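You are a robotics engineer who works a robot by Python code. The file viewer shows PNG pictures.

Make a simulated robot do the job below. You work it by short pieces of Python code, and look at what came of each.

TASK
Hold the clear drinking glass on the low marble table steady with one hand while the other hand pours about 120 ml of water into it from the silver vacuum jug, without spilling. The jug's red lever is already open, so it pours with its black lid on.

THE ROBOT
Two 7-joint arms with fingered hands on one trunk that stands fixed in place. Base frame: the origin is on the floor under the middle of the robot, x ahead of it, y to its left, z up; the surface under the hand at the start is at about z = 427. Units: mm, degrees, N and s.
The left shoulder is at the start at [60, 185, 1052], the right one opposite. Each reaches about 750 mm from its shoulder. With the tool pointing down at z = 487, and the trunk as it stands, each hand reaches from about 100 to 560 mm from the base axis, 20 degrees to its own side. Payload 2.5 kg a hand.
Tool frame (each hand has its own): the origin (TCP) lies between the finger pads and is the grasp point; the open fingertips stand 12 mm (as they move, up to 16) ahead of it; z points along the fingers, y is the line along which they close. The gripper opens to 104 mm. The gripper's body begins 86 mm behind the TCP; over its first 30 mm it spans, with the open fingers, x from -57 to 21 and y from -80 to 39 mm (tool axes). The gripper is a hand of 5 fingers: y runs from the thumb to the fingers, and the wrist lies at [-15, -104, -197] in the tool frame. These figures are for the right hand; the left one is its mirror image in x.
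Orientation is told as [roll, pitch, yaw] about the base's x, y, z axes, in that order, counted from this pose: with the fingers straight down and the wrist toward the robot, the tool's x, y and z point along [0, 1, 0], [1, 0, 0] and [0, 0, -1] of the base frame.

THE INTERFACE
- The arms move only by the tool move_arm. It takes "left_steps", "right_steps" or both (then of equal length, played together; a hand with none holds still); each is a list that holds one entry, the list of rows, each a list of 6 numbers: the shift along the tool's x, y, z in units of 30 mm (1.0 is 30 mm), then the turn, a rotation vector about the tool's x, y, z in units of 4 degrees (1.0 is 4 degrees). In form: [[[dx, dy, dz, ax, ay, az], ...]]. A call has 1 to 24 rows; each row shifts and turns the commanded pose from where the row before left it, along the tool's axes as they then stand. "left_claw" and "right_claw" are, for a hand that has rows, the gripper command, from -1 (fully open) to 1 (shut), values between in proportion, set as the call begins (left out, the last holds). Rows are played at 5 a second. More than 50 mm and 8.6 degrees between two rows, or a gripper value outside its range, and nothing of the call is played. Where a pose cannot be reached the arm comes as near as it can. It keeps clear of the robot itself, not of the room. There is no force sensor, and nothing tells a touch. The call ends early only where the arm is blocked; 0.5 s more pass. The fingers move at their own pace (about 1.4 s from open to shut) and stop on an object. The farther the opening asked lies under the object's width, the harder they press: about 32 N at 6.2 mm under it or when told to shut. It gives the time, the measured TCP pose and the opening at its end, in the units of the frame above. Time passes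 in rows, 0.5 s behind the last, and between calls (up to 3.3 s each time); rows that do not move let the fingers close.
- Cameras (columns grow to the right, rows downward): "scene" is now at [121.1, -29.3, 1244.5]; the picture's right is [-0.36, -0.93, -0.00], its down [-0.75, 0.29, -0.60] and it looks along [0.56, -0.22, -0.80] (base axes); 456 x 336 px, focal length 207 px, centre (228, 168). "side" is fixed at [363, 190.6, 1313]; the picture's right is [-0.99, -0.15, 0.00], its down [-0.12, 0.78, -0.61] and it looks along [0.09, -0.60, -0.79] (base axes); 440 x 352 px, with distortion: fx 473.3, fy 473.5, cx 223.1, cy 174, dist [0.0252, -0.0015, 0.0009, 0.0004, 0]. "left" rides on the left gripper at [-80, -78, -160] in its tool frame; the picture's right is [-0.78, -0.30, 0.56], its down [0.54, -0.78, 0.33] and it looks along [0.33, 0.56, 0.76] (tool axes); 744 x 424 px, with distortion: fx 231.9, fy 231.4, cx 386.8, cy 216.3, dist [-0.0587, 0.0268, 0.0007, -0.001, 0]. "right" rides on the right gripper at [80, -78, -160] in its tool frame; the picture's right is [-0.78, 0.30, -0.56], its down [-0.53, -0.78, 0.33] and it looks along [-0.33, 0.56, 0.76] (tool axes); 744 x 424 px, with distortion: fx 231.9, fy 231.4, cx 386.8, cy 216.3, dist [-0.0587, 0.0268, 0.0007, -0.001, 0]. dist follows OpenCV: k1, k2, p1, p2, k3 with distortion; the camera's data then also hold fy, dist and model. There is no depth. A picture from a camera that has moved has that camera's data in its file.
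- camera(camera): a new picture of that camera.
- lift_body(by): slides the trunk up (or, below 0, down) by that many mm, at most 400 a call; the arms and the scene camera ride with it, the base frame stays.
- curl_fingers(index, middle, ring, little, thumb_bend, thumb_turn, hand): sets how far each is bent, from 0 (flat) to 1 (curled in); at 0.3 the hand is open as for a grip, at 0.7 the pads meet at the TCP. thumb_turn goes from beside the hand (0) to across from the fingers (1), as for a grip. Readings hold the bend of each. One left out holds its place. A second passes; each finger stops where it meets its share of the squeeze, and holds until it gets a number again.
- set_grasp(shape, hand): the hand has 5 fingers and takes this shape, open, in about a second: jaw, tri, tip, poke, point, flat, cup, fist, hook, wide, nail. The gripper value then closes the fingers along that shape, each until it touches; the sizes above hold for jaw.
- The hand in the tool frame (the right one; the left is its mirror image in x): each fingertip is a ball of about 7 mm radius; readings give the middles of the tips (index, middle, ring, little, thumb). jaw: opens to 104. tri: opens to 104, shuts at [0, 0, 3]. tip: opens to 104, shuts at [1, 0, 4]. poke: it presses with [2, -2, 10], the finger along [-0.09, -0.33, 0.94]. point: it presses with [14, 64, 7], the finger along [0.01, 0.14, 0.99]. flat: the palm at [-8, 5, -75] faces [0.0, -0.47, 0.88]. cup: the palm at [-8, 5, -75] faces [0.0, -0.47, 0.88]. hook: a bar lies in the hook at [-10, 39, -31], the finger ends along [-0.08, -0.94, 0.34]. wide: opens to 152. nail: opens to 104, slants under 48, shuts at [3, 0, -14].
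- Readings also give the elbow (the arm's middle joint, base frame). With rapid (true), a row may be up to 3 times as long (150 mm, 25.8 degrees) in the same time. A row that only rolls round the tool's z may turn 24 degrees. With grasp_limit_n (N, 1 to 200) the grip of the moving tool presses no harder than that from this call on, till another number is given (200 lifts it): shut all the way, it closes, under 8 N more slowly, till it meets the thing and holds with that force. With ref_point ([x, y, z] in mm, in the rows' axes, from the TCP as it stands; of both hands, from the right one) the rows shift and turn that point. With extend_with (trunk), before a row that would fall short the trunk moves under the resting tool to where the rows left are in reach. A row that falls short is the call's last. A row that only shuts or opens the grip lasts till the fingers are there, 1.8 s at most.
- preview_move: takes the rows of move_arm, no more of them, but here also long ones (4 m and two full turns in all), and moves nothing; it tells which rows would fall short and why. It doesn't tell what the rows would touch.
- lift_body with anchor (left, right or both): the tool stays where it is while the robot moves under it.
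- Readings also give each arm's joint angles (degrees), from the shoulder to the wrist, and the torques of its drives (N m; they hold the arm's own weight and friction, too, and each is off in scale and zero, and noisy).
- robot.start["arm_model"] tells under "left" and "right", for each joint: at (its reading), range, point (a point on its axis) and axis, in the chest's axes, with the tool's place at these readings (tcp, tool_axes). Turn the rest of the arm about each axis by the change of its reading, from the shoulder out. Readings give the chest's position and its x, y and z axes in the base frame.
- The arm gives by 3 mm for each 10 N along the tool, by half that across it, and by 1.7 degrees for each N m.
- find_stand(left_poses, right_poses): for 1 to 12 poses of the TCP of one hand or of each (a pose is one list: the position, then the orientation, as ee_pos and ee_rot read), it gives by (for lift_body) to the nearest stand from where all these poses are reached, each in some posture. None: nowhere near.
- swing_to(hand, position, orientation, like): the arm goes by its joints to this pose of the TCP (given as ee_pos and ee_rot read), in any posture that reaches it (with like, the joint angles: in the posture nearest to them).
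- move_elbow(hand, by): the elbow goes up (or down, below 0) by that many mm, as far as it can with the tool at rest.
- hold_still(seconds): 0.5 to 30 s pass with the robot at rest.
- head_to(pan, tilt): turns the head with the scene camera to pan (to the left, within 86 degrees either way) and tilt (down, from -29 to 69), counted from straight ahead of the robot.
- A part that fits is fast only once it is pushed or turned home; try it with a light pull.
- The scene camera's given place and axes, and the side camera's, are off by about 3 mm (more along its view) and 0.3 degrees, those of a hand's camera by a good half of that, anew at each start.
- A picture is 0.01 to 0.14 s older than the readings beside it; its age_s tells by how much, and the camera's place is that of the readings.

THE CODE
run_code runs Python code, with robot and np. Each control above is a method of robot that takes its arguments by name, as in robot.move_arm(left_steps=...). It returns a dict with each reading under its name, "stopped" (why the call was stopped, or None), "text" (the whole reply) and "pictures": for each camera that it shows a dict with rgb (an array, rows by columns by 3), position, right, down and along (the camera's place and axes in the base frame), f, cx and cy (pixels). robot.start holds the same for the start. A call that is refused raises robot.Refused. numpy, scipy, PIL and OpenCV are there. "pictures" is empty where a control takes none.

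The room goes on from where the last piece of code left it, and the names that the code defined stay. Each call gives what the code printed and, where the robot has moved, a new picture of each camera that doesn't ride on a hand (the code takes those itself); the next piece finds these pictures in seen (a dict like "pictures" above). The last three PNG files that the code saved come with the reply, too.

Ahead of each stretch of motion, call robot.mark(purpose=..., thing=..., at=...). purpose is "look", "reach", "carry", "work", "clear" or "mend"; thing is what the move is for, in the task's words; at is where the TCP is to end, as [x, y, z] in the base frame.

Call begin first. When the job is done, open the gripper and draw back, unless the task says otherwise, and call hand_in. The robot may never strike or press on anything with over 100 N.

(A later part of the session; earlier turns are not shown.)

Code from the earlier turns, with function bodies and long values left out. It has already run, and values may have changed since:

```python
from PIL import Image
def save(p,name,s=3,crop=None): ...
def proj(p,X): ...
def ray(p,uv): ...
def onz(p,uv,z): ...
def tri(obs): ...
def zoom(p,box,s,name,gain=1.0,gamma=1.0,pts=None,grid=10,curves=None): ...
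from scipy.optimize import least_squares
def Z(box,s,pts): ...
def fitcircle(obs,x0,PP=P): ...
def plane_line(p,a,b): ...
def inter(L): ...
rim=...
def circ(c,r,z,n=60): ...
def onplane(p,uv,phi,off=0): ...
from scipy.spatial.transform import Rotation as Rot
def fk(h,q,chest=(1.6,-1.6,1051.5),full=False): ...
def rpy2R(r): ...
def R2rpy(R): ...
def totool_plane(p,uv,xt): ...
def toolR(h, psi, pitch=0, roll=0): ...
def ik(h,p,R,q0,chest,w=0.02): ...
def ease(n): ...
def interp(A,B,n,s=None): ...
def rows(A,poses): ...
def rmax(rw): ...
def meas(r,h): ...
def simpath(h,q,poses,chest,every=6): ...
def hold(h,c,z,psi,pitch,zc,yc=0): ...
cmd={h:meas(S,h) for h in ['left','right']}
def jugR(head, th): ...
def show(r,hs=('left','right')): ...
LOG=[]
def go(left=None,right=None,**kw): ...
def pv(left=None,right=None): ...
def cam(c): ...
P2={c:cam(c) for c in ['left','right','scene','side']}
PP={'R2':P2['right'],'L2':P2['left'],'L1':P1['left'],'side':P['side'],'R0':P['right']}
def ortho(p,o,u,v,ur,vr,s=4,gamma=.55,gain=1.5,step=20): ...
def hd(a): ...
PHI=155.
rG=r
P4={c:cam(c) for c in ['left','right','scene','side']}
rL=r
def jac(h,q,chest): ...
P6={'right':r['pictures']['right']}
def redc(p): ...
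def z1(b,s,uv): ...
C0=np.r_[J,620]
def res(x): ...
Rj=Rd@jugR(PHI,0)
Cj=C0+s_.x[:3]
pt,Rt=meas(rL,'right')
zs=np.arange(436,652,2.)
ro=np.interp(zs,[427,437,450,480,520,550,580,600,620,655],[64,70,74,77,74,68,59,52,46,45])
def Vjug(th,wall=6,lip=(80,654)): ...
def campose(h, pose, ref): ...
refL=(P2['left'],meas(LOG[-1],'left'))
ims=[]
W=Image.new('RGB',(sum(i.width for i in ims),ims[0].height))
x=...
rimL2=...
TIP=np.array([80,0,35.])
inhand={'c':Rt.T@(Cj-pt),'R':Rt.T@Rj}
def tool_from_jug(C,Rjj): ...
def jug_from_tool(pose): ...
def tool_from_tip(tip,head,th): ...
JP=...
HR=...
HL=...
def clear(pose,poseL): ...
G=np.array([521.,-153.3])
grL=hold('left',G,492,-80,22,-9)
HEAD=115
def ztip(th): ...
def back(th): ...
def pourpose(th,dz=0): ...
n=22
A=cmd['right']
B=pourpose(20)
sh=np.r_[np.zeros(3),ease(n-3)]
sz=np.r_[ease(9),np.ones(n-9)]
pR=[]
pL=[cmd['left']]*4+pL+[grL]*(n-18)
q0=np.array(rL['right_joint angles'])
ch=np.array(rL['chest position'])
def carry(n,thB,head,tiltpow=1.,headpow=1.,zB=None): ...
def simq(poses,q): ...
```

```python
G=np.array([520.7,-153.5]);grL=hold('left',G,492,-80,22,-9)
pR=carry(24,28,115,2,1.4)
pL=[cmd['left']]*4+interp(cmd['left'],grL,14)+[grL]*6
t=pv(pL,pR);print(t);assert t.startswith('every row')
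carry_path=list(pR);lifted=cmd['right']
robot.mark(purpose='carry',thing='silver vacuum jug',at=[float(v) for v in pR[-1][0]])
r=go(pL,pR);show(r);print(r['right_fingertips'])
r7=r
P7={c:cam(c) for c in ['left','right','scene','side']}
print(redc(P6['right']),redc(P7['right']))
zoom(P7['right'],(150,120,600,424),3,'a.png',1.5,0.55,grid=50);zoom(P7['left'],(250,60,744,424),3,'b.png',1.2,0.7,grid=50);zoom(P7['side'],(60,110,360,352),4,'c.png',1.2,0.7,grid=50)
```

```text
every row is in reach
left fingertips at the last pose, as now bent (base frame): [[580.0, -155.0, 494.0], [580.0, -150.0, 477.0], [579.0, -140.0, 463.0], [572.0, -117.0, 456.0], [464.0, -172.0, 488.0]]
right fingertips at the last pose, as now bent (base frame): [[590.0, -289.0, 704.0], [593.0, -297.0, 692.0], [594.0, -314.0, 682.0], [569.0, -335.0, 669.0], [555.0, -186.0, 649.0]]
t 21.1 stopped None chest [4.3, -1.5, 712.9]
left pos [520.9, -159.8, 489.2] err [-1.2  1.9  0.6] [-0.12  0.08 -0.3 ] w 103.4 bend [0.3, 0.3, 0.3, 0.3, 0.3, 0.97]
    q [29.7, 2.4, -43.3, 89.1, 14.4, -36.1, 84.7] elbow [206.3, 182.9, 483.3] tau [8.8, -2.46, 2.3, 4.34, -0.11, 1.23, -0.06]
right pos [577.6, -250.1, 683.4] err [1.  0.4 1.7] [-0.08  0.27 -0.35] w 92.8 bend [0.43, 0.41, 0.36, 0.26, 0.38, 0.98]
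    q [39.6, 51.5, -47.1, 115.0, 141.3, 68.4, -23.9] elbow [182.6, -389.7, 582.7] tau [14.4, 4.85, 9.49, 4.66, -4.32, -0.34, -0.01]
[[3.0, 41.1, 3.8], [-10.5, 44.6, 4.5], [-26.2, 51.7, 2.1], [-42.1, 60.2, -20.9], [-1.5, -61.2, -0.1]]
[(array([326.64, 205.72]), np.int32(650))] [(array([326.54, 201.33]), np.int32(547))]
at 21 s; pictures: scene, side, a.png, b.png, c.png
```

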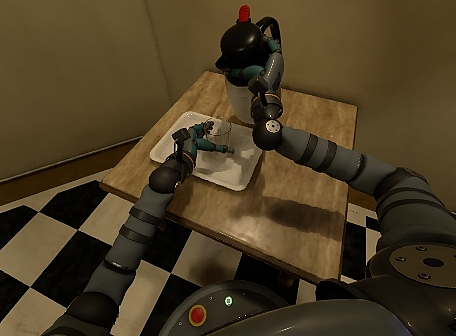

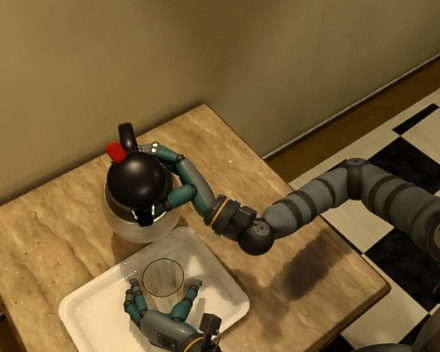

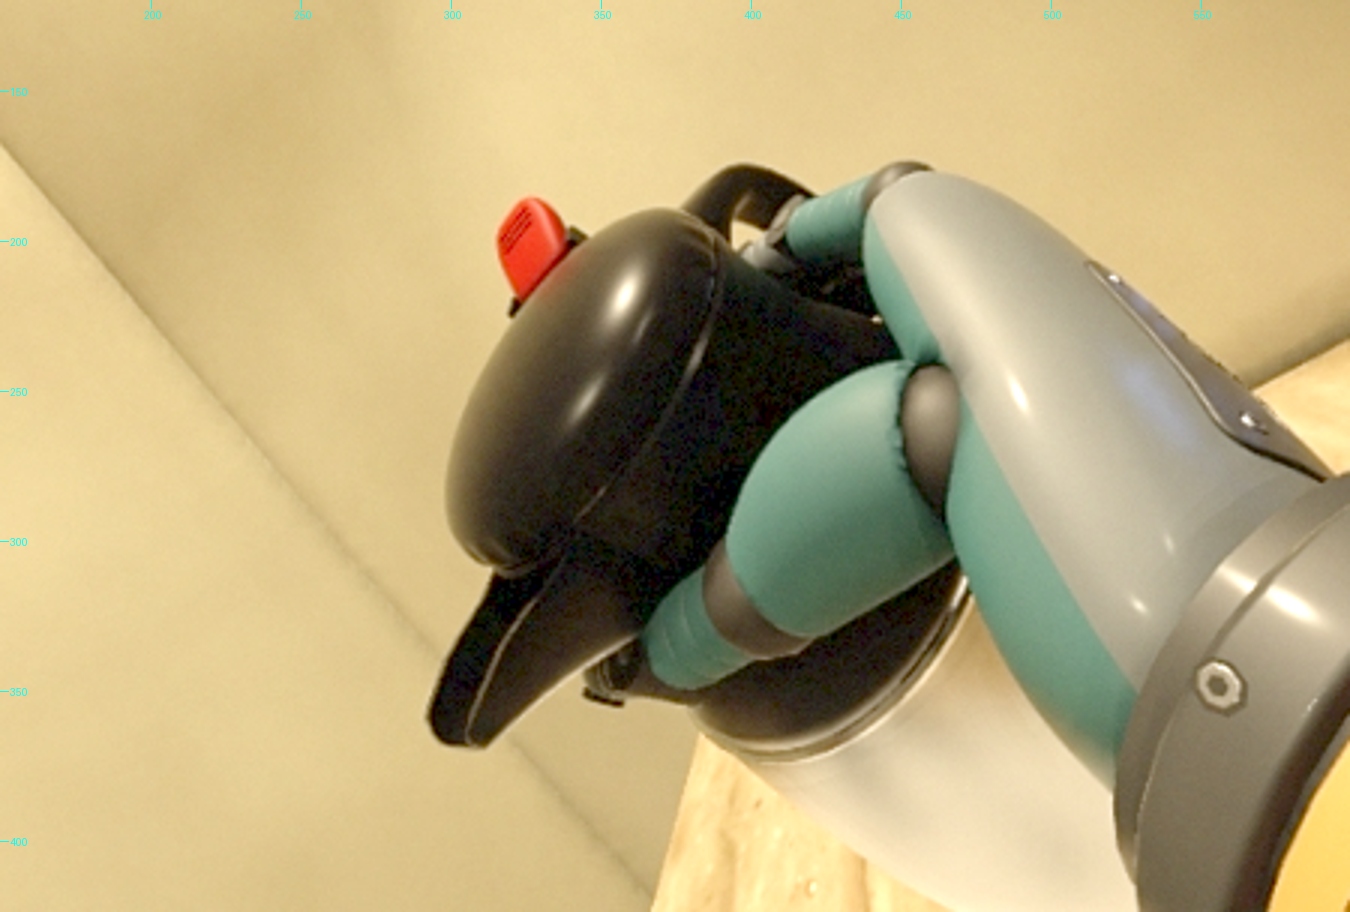

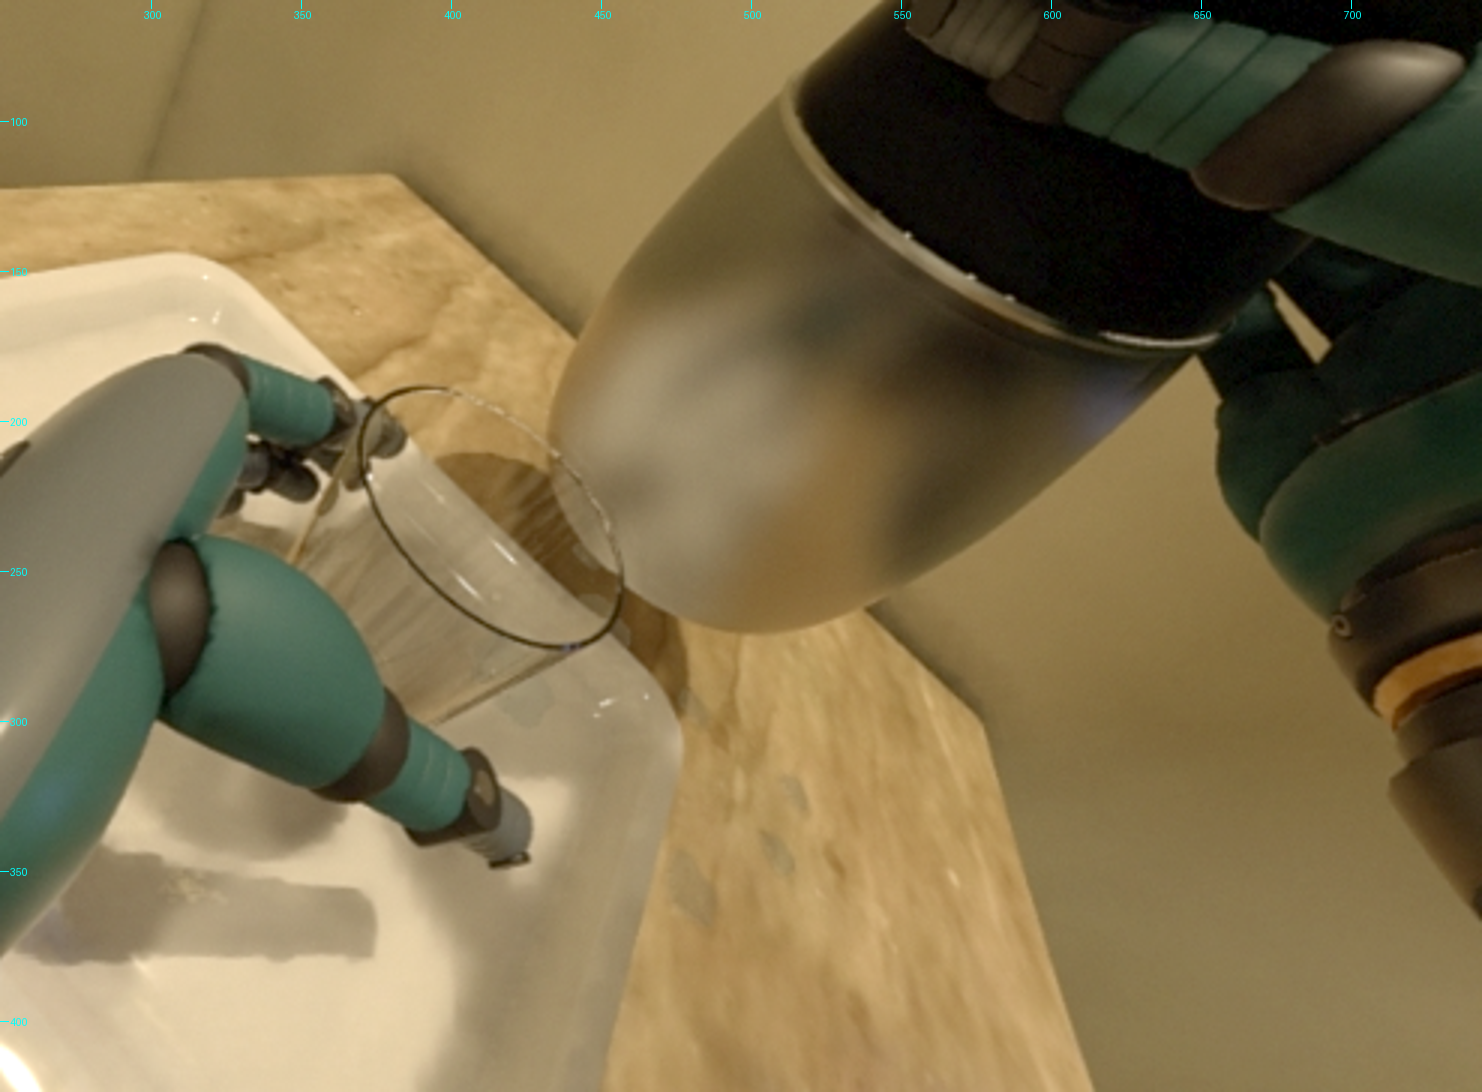

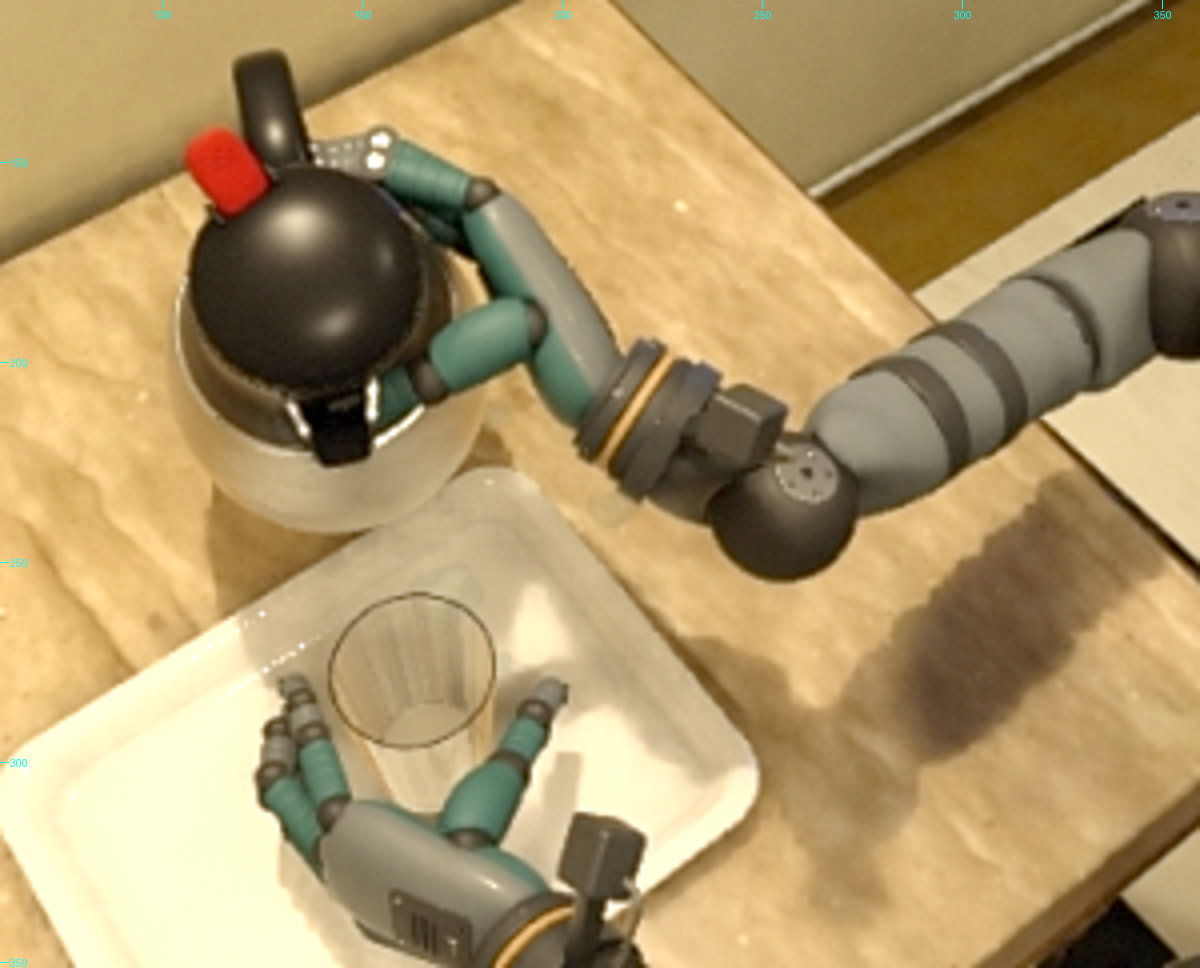

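```python
zoom(P7['right'],(275,150,475,390),5,'a.png',1.8,0.5);zoom(P7['side'],(90,115,220,250),8,'b.png',1.5,0.55);zoom(P7['scene'],(200,0,300,135),9,'c.png',1.5,0.55)
print([redc(P7[c]) for c in ['right','side','scene']])
```

```text
[[(array([326.54, 201.33]), np.int32(547))], [(array([116.47, 152.26]), np.int32(333))], [(array([243.75,  13.88]), np.int32(170)), (array([196.71, 315.05]), np.int32(148))]]
at 21 s; pictures: a.png, b.png, c.png
```

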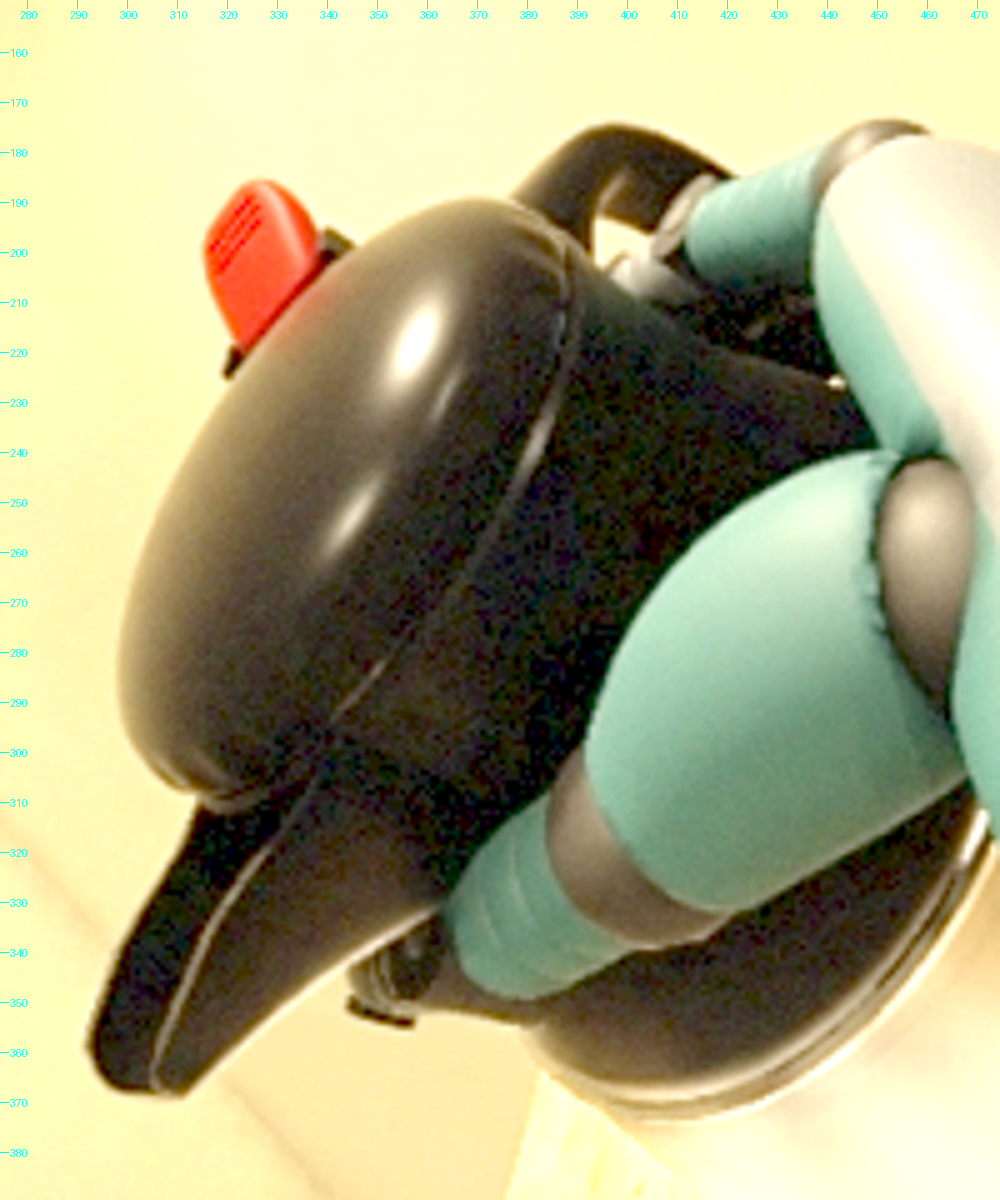

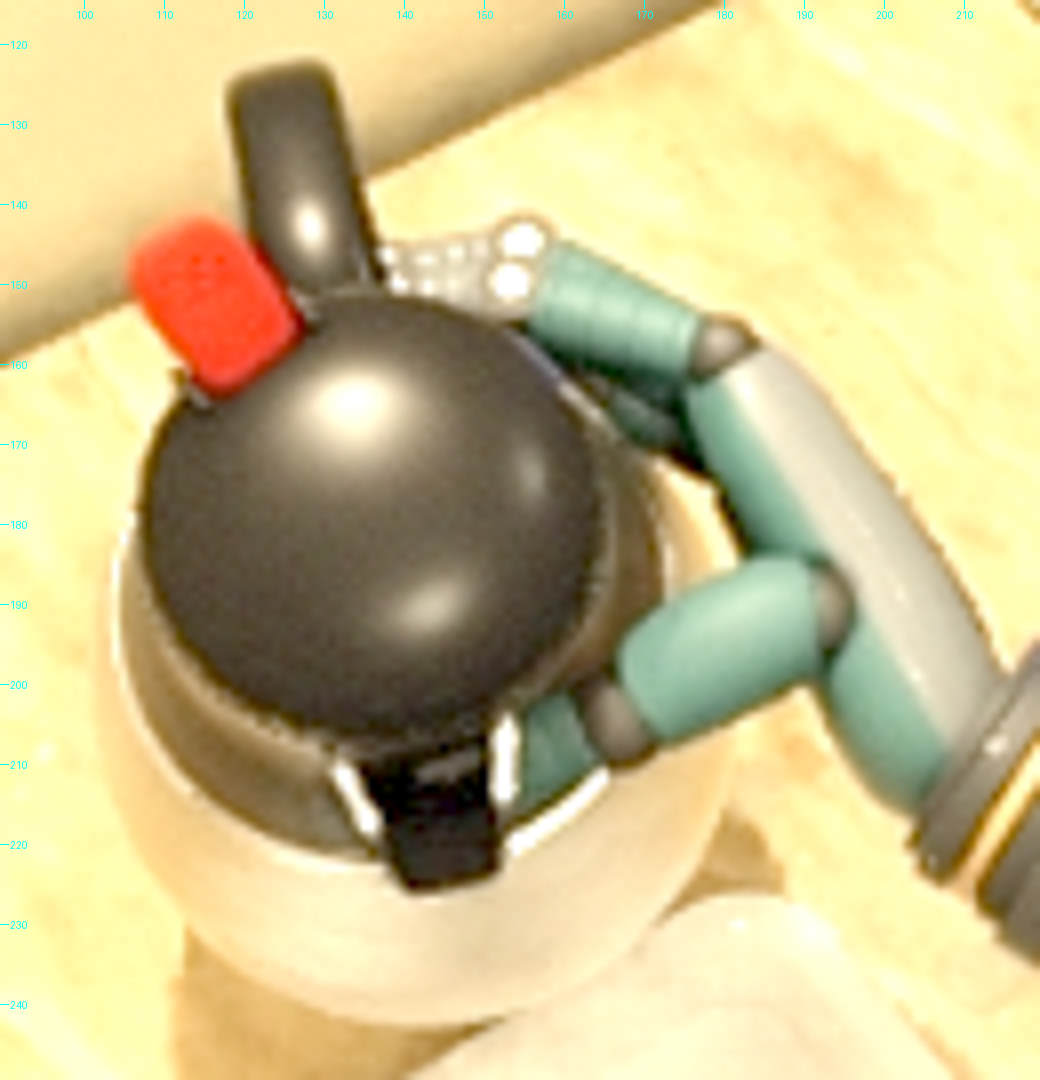

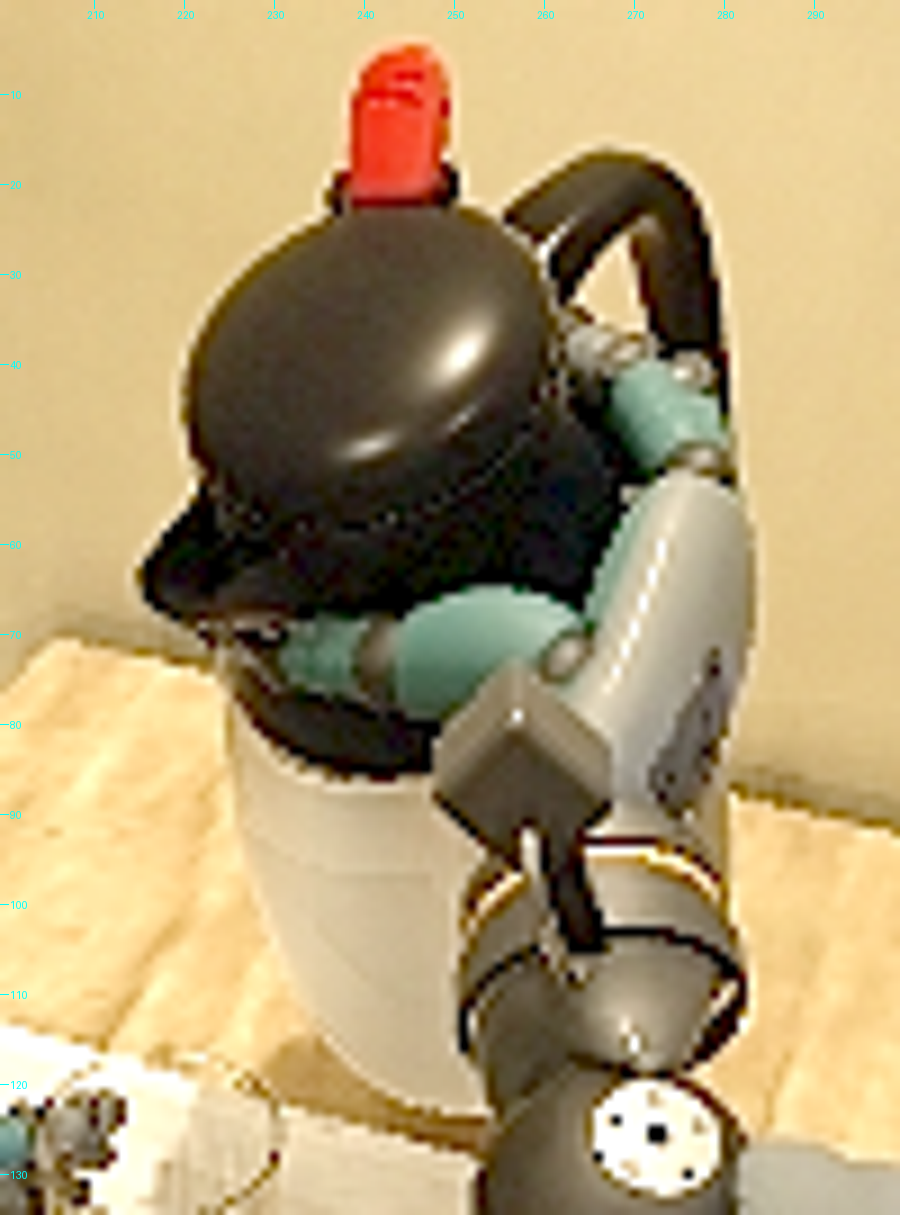

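```python
LEV=jugR(PHI,0).T@(np.array([567,-478.5,678.])-C0)
TIPV=np.array([80,0,37.])
def fitjug(items,C_,R_,verbose=True):
    # items: (picture, kind, pixel list, weight)
    th=np.linspace(0,2*np.pi,720,endpoint=False)
    def res(x):
        R=Rot.from_rotvec(np.radians(x[3:])).as_matrix()@R_;C=C_+x[:3];o=[]
        for p,kind,uvs,w in items:
            for uv in uvs:
                o0=R.T@(p['position']-C);d=R.T@ray(p,uv)
                if kind in('tip','lever'):
                    X={'tip':TIPV,'lever':LEV}[kind];v=X-o0;o+=list(w*(v-d*(v@d)))
                elif kind in('ring','seam'):
                    rr,zz={'ring':(59.5,-39),'seam':(45.3,32)}[kind]
                    X=np.stack([rr*np.cos(th),rr*np.sin(th),zz+0*th],1)-o0
                    E=X-np.outer(X@d,d);i=np.argmin((E**2).sum(1));t_=np.array([-np.sin(th[i]),np.cos(th[i]),0]);n_=np.cross(d,t_);n_/=np.linalg.norm(n_)
                    o.append(w*(E[i]@n_))
                else:
                    t_=np.linspace(50,1100,4200);X=o0+t_[:,None]*d
                    ok=(X[:,2]>-190)&(X[:,2]<-45);X=X[ok]
                    o.append(w*np.min(np.hypot(X[:,0],X[:,1])-np.interp(X[:,2]+620,[427,437,450,480,500,520,550,580],[66,71.5,75,77,76,74,68,59.5])))
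        return np.array(o)
    s=least_squares(res,np.zeros(6),diff_step=None,x_scale=1,jac='3-point',loss='soft_l1',f_scale=2)
    R=Rot.from_rotvec(np.radians(s.x[3:])).as_matrix()@R_;C=C_+s.x[:3]
    if verbose:print('rms',np.sqrt((s.fun**2).mean()).round(2),'max',np.abs(s.fun).max().round(1))
    return C,R
def report(C,R,r):
    pt,Rt=meas(r,'right')
    print(' centre',C.round(1),'in tool',(Rt.T@(C-pt)).round(1),'axis in tool',(Rt.T@R[:,2]).round(3),'spout in tool',(Rt.T@R[:,0]).round(3))
    print(' tilt',np.degrees(np.arccos(R[2,2])).round(1),'axis heading',np.degrees(np.arctan2(R[1,2],R[0,2])).round(1),'spout heading',np.degrees(np.arctan2(R[1,0],R[0,0])).round(1),'tip',(C+R@TIPV).round(1))
    for nm,x in zip('imrlt',r['right_fingertips']):
        v=R.T@(pt+Rt@np.array(x)-C);print('   ',nm,v.round(1),'r',np.hypot(*v[:2]).round(1),'az',np.degrees(np.arctan2(v[1],v[0])).round(1),'z',(v[2]+620).round(1))
b5=(275,150)
it4=[(P4['right'],'tip',Z(b5,5,[(80,1025)]),1),(P4['right'],'lever',[redc(P4['right'])[0][0]],1),(P4['right'],'seam',Z(b5,5,[(558,200),(545,310),(455,515),(400,590),(300,700),(220,745)]),1),(P4['right'],'ring',Z(b5,5,[(620,1058),(700,1048),(790,1000),(880,925),(955,820)]),1)]
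it6=[(P6['right'],'tip',Z(b5,5,[(222,1152)]),1),(P6['right'],'lever',[redc(P6['right'])[0][0]],1),(P6['right'],'seam',Z(b5,5,[(598,300),(603,400),(540,610),(455,715),(400,790),(320,850)]),1),(P6['right'],'ring',Z(b5,5,[(640,1080),(740,1098),(840,1072),(930,1000),(985,925)]),1)]
it7=[(P7['right'],'tip',Z(b5,5,[(120,1085)]),1),(P7['right'],'lever',[redc(P7['right'])[0][0]],1),(P7['right'],'seam',Z(b5,5,[(566,260),(566,350),(535,450),(470,580),(370,685),(260,795)]),1),(P7['right'],'ring',Z(b5,5,[(570,1075),(670,1110),(770,1090),(870,1015),(950,910)]),1)]
for it,r_ in[(it4,rG),(it6,rL),(it7,r7)]:
    C,R=fitjug(it,*jug_from_tool(meas(r_,'right')));report(C,R,r_)
bs=(90,115)
it7b=it7+[(P7['side'],'tip',Z(bs,8,[(452,885)]),.7),(P7['side'],'lever',[redc(P7['side'])[0][0]],.7),(P7['side'],'ring',Z(bs,8,[(116,580),(135,690),(220,800),(330,855),(560,815),(668,560)]),.7),
(P7['side'],'sil',Z(bs,8,[(100,700),(150,860),(280,985),(420,1025),(580,985),(700,850)]),.5),
(P7['left'],'ring',Z((250,60),3,[(790,110),(830,180),(930,265),(1050,325),(1160,345)]),.7),(P7['left'],'sil',Z((250,60),3,[(690,185),(580,335),(555,470),(640,595),(760,632),(900,585),(1100,445)]),.5)]
C7,R7=fitjug(it7b,*jug_from_tool(meas(r7,'right')));report(C7,R7,r7)
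```

```text
rms 1.04 max 3.4
 centre [ 517.2 -482.   622.3] in tool [ 10.2  -6.2 -13. ] axis in tool [ 0.997 -0.023 -0.068] spout in tool [-0.032 -0.991 -0.129]
 tilt 1.7 axis heading 98.0 spout heading 154.2 tip [ 445.  -446.1  658. ]
    i [-71.5  -2.9  -6.8] r 71.5 az -177.7 z 613.2
    m [-71.8  -3.4 -23.5] r 71.8 az -177.3 z 596.5
    r [-69.2   1.1 -39.7] r 69.2 az 179.1 z 580.3
    l [-70.3  29.1 -53.5] r 76.1 az 157.5 z 566.5
    t [ 66.  -14.8  -9.1] r 67.7 az -12.7 z 610.9
rms 1.03 max 2.4
 centre [ 516.1 -477.2  628.1] in tool [ -6.   -9.8 -10.5] axis in tool [ 0.996 -0.075 -0.052] spout in tool [-0.084 -0.978 -0.19 ]
 tilt 4.8 axis heading 124.3 spout heading 158.3 tip [ 440.2 -445.1  659.5]
    i [-57.8  -2.4   3.9] r 57.8 az -177.6 z 623.9
    m [-60.2  -2.8  -9.9] r 60.3 az -177.3 z 610.1
    r [-69.    4.1 -26.3] r 69.1 az 176.6 z 593.7
    l [-70.   34.7 -41.6] r 78.1 az 153.6 z 578.4
    t [ 63.3 -15.2   5.3] r 65.1 az -13.5 z 625.3
rms 1.05 max 2.4
 centre [ 565.4 -242.4  679.4] in tool [  0.7 -11.  -10.2] axis in tool [ 1.     0.007 -0.027] spout in tool [ 0.001 -0.982 -0.191]
 tilt 22.9 axis heading 112.1 spout heading 114.9 tip [ 528.9 -162.2  682.5]
    i [-53.8  -3.8   2.3] r 53.9 az -175.9 z 622.3
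    m [-57.4  -3.5 -11.2] r 57.5 az -176.5 z 608.8
    r [-63.9   0.6 -26.8] r 63.9 az 179.4 z 593.2
    l [-67.9  25.3 -42. ] r 72.4 az 159.6 z 578.0
    t [ 47.4 -19.4  -2.8] r 51.2 az -22.3 z 617.2
rms 1.73 max 5.4
 centre [ 570.2 -243.8  678.6] in tool [-1.2 -9.  -5.8] axis in tool [ 0.999  0.002 -0.035] spout in tool [-0.004 -0.986 -0.165]
 tilt 23.2 axis heading 113.3 spout heading 113.3 tip [ 535.4 -162.9  681.1]
    i [-51.   -1.4   4. ] r 51.1 az -178.5 z 624.0
    m [-54.6  -1.   -9.5] r 54.6 az -178.9 z 610.5
    r [-61.1   3.1 -25.1] r 61.2 az 177.1 z 594.9
    l [-65.7  27.7 -40.2] r 71.3 az 157.1 z 579.8
    t [ 50.5 -14.2  -0.6] r 52.5 az -15.7 z 619.4
at 21 s; pictures: none, as the robot has not moved
```

```python
robot.mark(purpose='reach',thing='clear drinking glass',at=[float(v) for v in grL[0]])
r=go(left=[cmd['left']],left_claw=1-2*59/104);show(r);print(r['left_fingertips'],r['right_fingertips'])
r8=r
P8={c:cam(c) for c in ['left','right','scene','side']}
print(redc(P7['right']),redc(P8['right']))
zoom(P7['left'],(320,170,480,350),6,'a.png',1.2,0.9);zoom(P8['left'],(320,170,480,350),6,'b.png',1.2,0.9);zoom(P8['side'],(110,240,220,340),9,'c.png',1.0,0.9)
```

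```text
t 23.3 stopped None chest [4.5, -1.6, 712.9]
left pos [521.1, -159.8, 489.3] err [-1.   1.9  0.7] [-0.12  0.08 -0.3 ] w 58.4 bend [0.47, 0.47, 0.47, 0.52, 0.48, 1.0]
    q [29.8, 2.4, -43.3, 89.1, 14.3, -36.3, 84.7] elbow [208.7, 184.5, 488.0] tau [9.47, -3.55, 2.5, 4.92, -0.06, 1.46, 0.0]
right pos [577.9, -250.0, 683.3] err [1.3 0.5 1.6] [ 0.21  0.34 -0.15] w 92.9 bend [0.43, 0.4, 0.36, 0.24, 0.37, 0.99]
    q [39.6, 51.4, -47.1, 114.9, 141.3, 68.4, -23.8] elbow [182.6, -389.7, 582.7] tau [14.03, 4.81, 9.43, 4.7, -4.38, -0.4, -0.01]
[[-6.2, 37.6, 3.8], [10.8, 37.2, 4.2], [27.3, 36.5, -0.2], [42.5, 33.3, -12.2], [-0.4, -36.2, 2.8]] [[3.0, 41.1, 3.8], [-10.5, 44.6, 4.5], [-27.0, 51.8, 2.3], [-42.4, 62.3, -21.6], [-2.9, -60.8, -0.1]]
[(array([326.54, 201.33]), np.int32(547))] [(array([325.91, 202.27]), np.int32(547))]
at 23 s; pictures: scene, side, a.png, b.png, c.png
```

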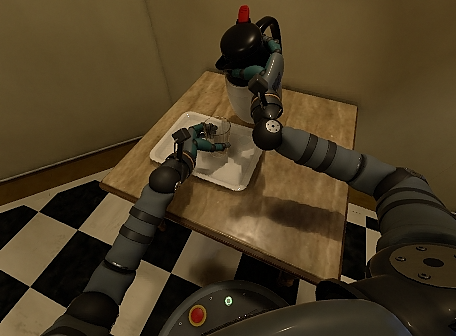

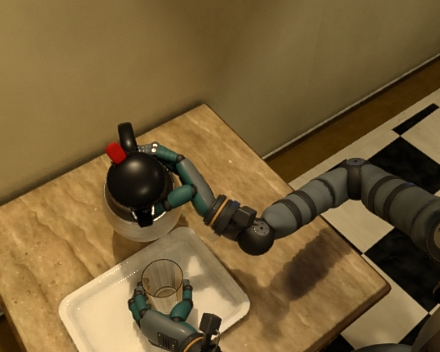

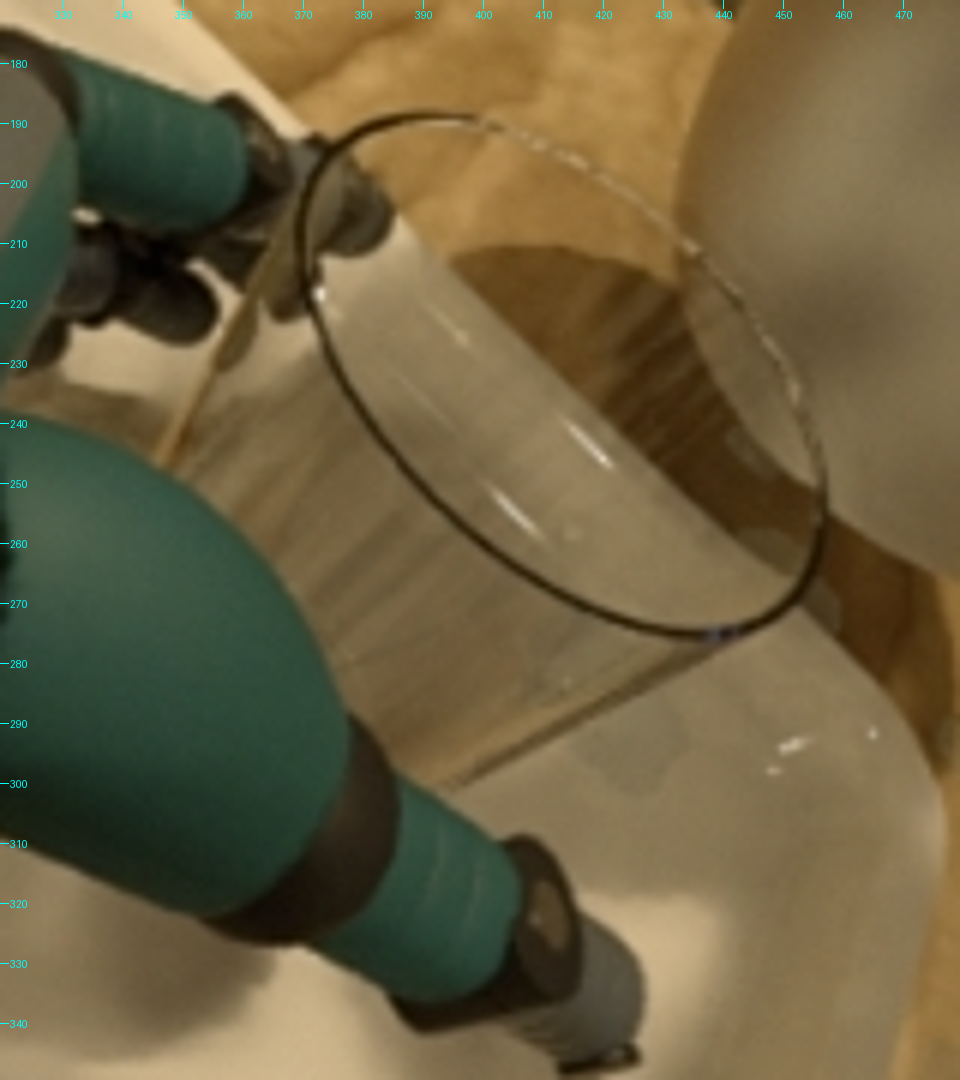

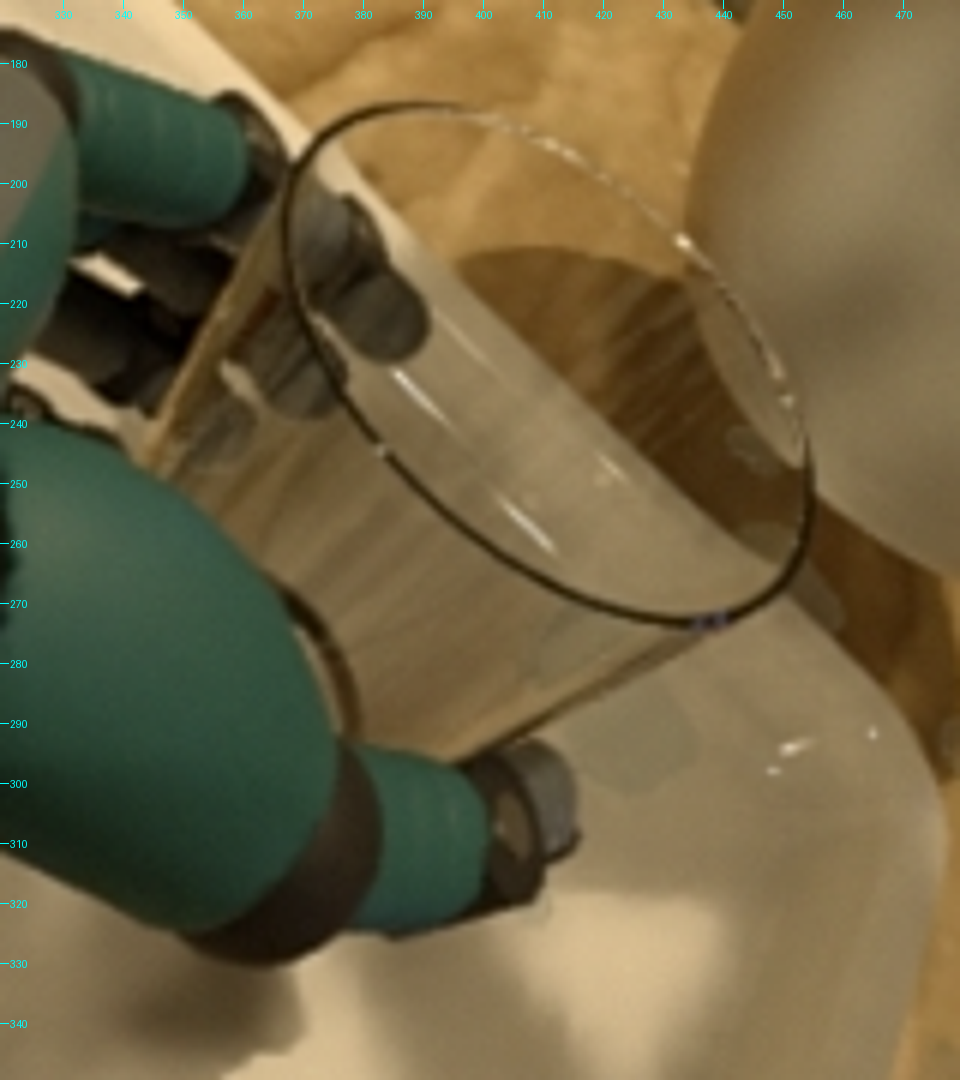

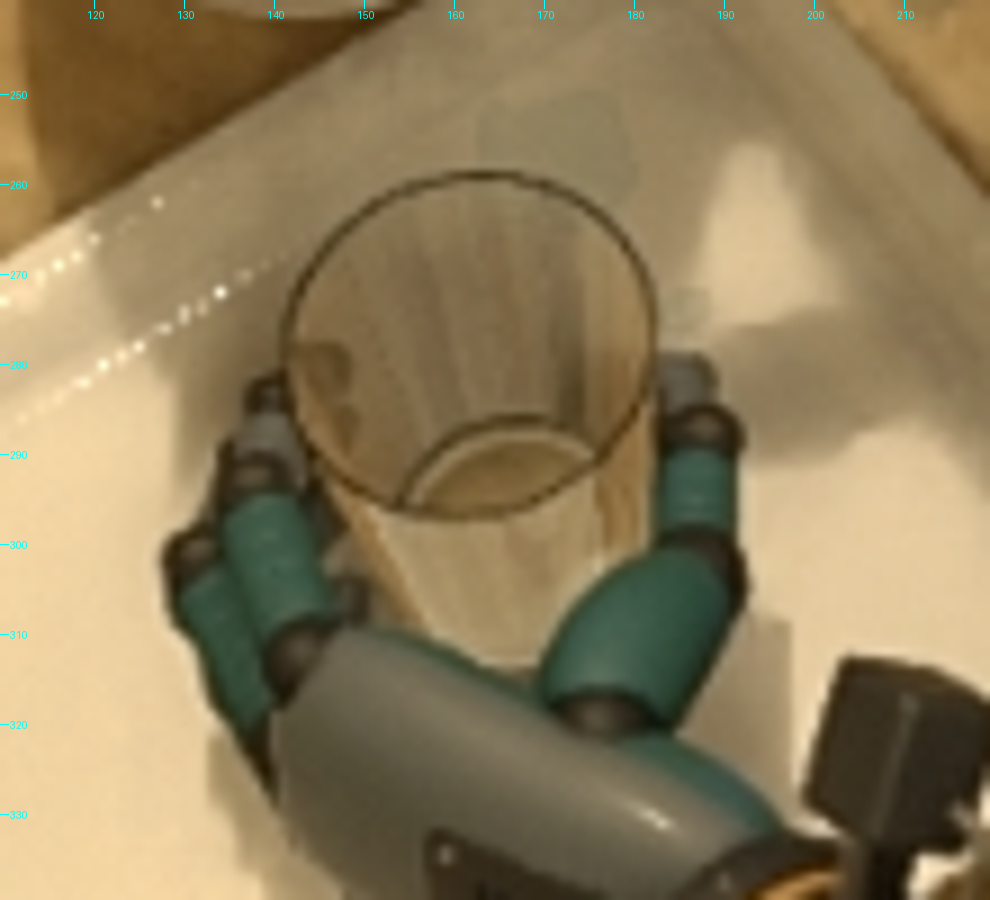

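```python
from scipy.ndimage import map_coordinates
def gray(p): return np.asarray(p['rgb']).astype(float).mean(2)
def rimpts(p,c,z,r_,n=48,w=4,sel=None):
    g=gray(p);uv=proj(p,circ(c,r_,z,n));t=np.roll(uv,-1,0)-np.roll(uv,1,0);t/=np.linalg.norm(t,axis=1)[:,None];nn=np.c_[-t[:,1],t[:,0]]
    s=np.arange(-w,w+.01,.1);out=[]
    for a,b in zip(uv,nn):
        q=a+s[:,None]*b;f=lambda d:map_coordinates(g,[q[:,1]+d*b[1],q[:,0]+d*b[0]],order=3)
        resp=np.minimum(f(1.6),f(-1.6))-f(0);i=np.argmax(resp)
        if resp[i]>12: out.append(q[i])
    return np.array(out)
def fitrim(items,x0,fixr=None):
    def res(x):
        r_=fixr or x[3]
        return np.concatenate([np.hypot(*(np.array([onz(p,uv,x[2]) for uv in uvs])[:,:2]-x[:2]).T)-r_ for p,uvs in items]+[[0.001*(x[3]-36)]])
    s=least_squares(res,x0,loss='soft_l1',f_scale=.4);return s.x.round(2),np.median(np.abs(s.fun)).round(2)
for nm,Q in(('7',P7),('8',P8)):
    a=rimpts(Q['left'],G,531,36.3,w=7);b=rimpts(Q['side'],G,533,36.3,w=3)
    print(nm,len(a),len(b),fitrim([(Q['left'],a),(Q['side'],b)],[*G,531,36]),fitrim([(Q['left'],a)],[*G,531,36],36.3),fitrim([(Q['side'],b)],[*G,531,36]))
a7=rimpts(P7['left'],G,531,36.3,w=7);a2=rimpts(P2['left'],G,531,36.3,w=4)
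print('L2+L7',fitrim([(P7['left'],a7),(P2['left'],a2)],[*G,531,36]))
zoom(P7['side'],(135,250,195,320),12,'a.png',1.1,1.0);zoom(P8['side'],(135,250,195,320),12,'b.png',1.1,1.0)
A_=zoom(P7['scene'],(195,110,245,170),12,None,1.2,1.0);B_=zoom(P8['scene'],(195,110,245,170),12,None,1.2,1.0)
def hcat(ims,name):
    W=Image.new('RGB',(sum(i.width for i in ims),max(i.height for i in ims)));x=0
    for i in ims:W.paste(i,(x,0));x+=i.width
    W.save(name)
hcat([A_,B_],'c.png')
```

```text
7 34 48 (array([ 525.94, -160.15,  524.58,   37.12]), np.float64(0.73)) (array([ 519.72, -151.3 ,  532.23,   36.  ]), np.float64(0.14)) (array([3.63080e+02, 1.90430e+02, 1.31262e+03, 2.00000e-02]), np.float64(0.0))
8 33 47 (array([ 527.14, -157.94,  525.19,   37.36]), np.float64(0.53)) (array([ 521.17, -149.81,  532.28,   36.  ]), np.float64(0.12)) (array([ 363.  ,  190.6 , 1312.99,    0.  ]), np.float64(0.0))
L2+L7 (array([ 517.57, -149.12,  534.33,   35.48]), np.float64(0.15))
at 23 s; pictures: a.png, b.png, c.png
```

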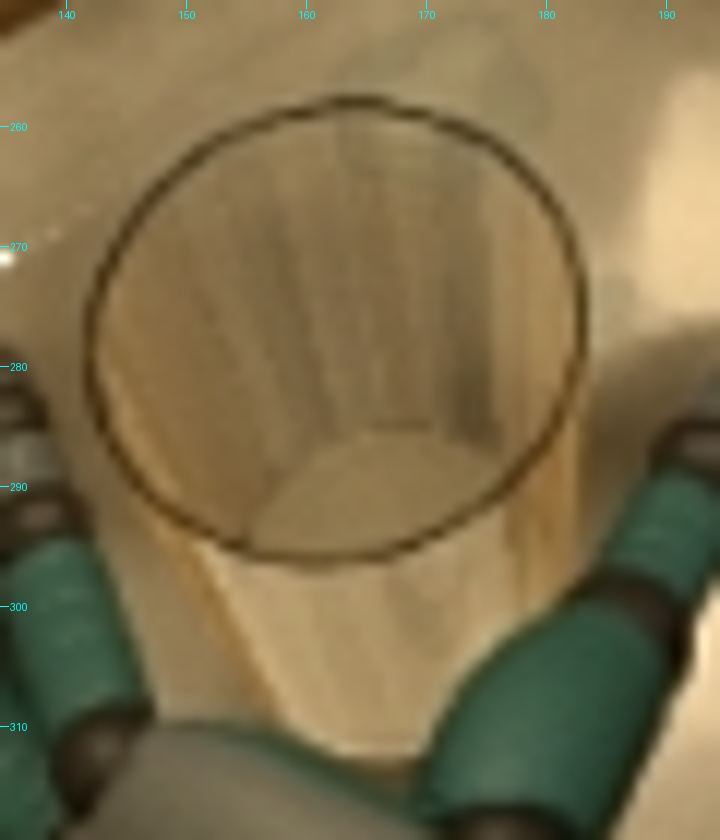

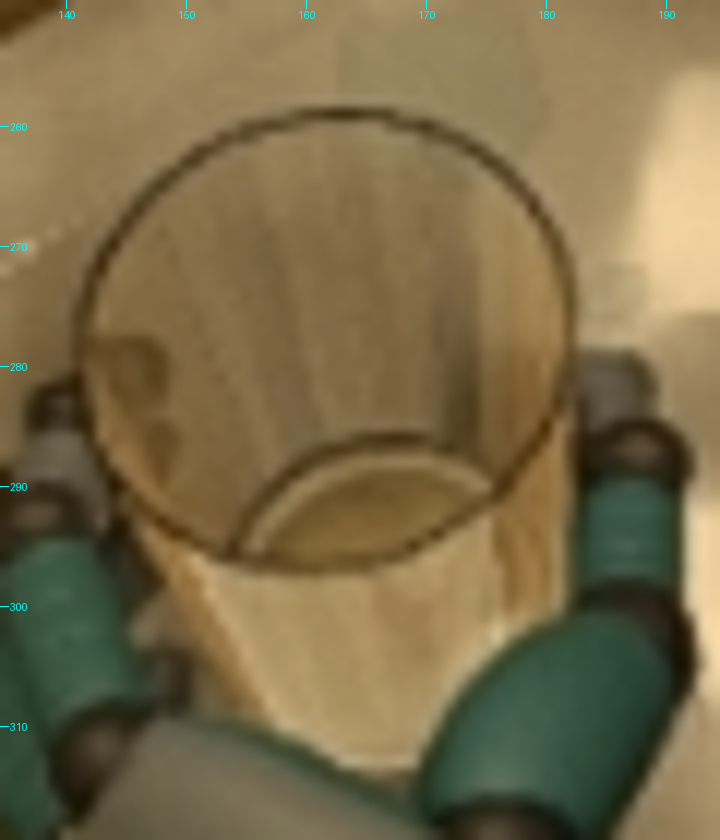

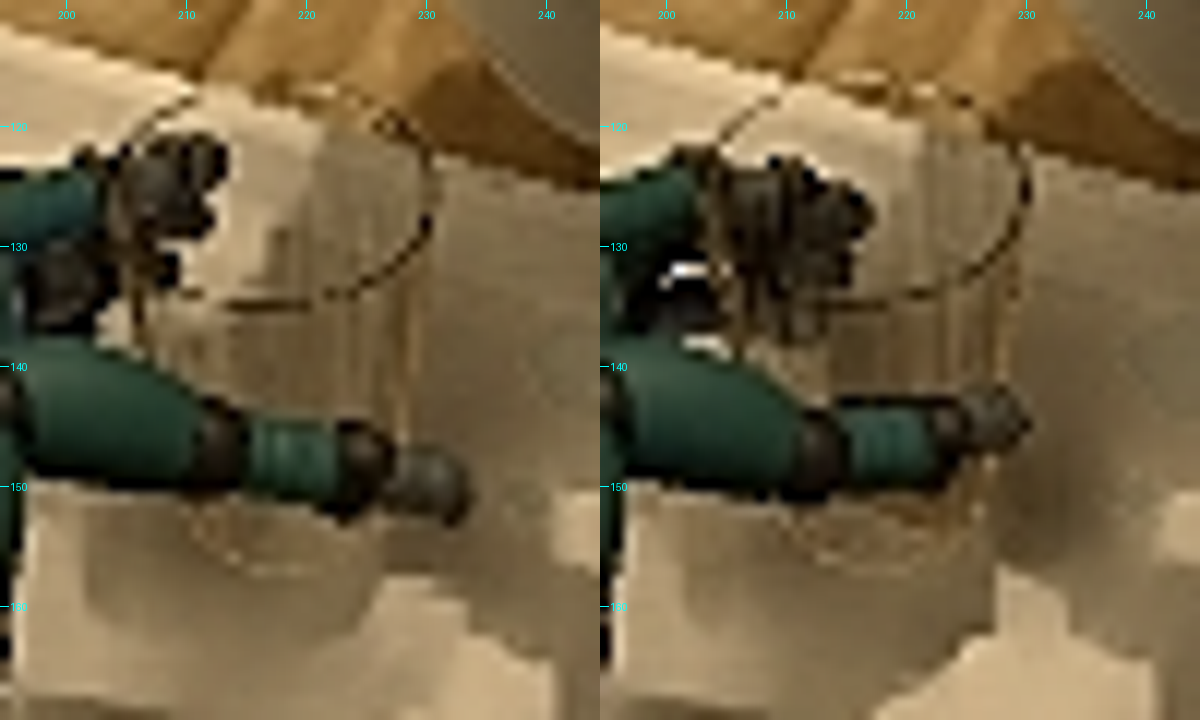

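```python
pt,Rt=meas(r7,'right')
# hand-to-jug relation, against the commanded pose
inhand={'c':cmd['right'][1].T@(C7+[-2,0,0]-cmd['right'][0]),'R':cmd['right'][1].T@R7}
G=np.array([522.,-151.8])
def back(th): return float(np.interp(th,[15,30,50,90],[14,12,10,9]))
def pourpath(th1,n,s=None):
    A=cmd['right'];CA,RA=jug_from_tool(A);tA=np.degrees(np.arccos(RA[2,2]));N=pourpose(tA)
    dp=A[0]-N[0];dr=Rot.from_matrix(A[1]@N[1].T).as_rotvec();out=[]
    for t in (ease(n) if s is None else s):
        p,R=pourpose(tA+(th1-tA)*t);out.append((p+dp*(1-t),Rot.from_rotvec(dr*(1-t)).as_matrix()@R))
    return out
pR=pourpath(44,14);holdL=(grL[0]-[0,0,1.5],grL[1]);pL=interp(cmd['left'],holdL,4)+[holdL]*10
print([clear(p,holdL) for p in pR[::4]],rmax(rows(cmd['right'],pR)))
t=pv(pL,pR);print(t);assert t.startswith('every row')
robot.mark(purpose='work',thing='pour water from the silver vacuum jug into the glass',at=[float(v) for v in pourpose(66)[0]])
r=go(pL,pR,left_claw=1-2*54/104);show(r);print(r['left_fingertips'],r['right_fingertips'])
r9=r
P9={c:cam(c) for c in ['left','right','scene','side']}
print(redc(P8['right']),redc(P9['right']))
zoom(P9['right'],(275,150,475,390),5,'a.png',1.8,0.5);zoom(P9['left'],(300,0,744,380),3,'b.png',1.3,0.7,grid=50);zoom(P9['side'],(80,140,240,340),6,'c.png',1.2,0.7)
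```

```text
[{'low': 476, 'handlow': 574, 'jug_glass': 45, 'hand_glass': 100, 'jug_left': 64, 'hands': 94}, {'low': 474, 'handlow': 557, 'jug_glass': 53, 'hand_glass': 93, 'jug_left': 75, 'hands': 92}, {'low': 473, 'handlow': 537, 'jug_glass': 60, 'hand_glass': 84, 'jug_left': 83, 'hands': 81}, {'low': 472, 'handlow': 518, 'jug_glass': 61, 'hand_glass': 69, 'jug_left': 87, 'hands': 75}] (np.float64(2.7), np.float64(1.8))
every row is in reach
left fingertips at the last pose, as now bent (base frame): [[560.0, -160.0, 492.0], [559.0, -154.0, 476.0], [557.0, -144.0, 462.0], [550.0, -128.0, 453.0], [487.0, -169.0, 486.0]]
right fingertips at the last pose, as now bent (base frame): [[579.0, -267.0, 693.0], [584.0, -277.0, 687.0], [587.0, -294.0, 679.0], [570.0, -317.0, 673.0], [562.0, -199.0, 619.0]]
t 26.4 stopped None chest [3.4, -0.7, 711.3]
left pos [521.2, -159.8, 488.9] err [-0.9  1.9  1.8] [-0.12  0.08 -0.3 ] w 55.4 bend [0.48, 0.48, 0.48, 0.53, 0.5, 1.0]
    q [29.9, 2.4, -43.2, 89.3, 14.4, -36.5, 84.7] elbow [206.8, 181.8, 479.8] tau [8.68, -2.73, 2.36, 4.24, -0.07, 1.17, -0.02]
right pos [570.2, -241.1, 662.2] err [ 1.3 -0.7  0.7] [ 0.13  0.26 -0.12] w 92.9 bend [0.43, 0.4, 0.36, 0.26, 0.37, 0.97]
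    q [36.7, 54.3, -53.7, 107.6, 116.1, 62.3, -15.7] elbow [173.0, -392.2, 578.5] tau [13.71, 5.44, 9.9, 4.74, -3.95, 1.16, -0.36]
[[-5.9, 36.3, 3.8], [11.0, 35.8, 3.8], [28.1, 35.5, -0.3], [42.9, 32.2, -12.0], [0.0, -35.0, 2.5]] [[3.0, 41.1, 3.8], [-10.5, 44.6, 4.5], [-26.3, 51.1, 2.2], [-42.8, 59.7, -20.7], [-0.6, -61.3, 1.1]]
[(array([325.91, 202.27]), np.int32(547))] [(array([326.2 , 200.64]), np.int32(511))]
at 26 s; pictures: scene, side, a.png, b.png, c.png
```

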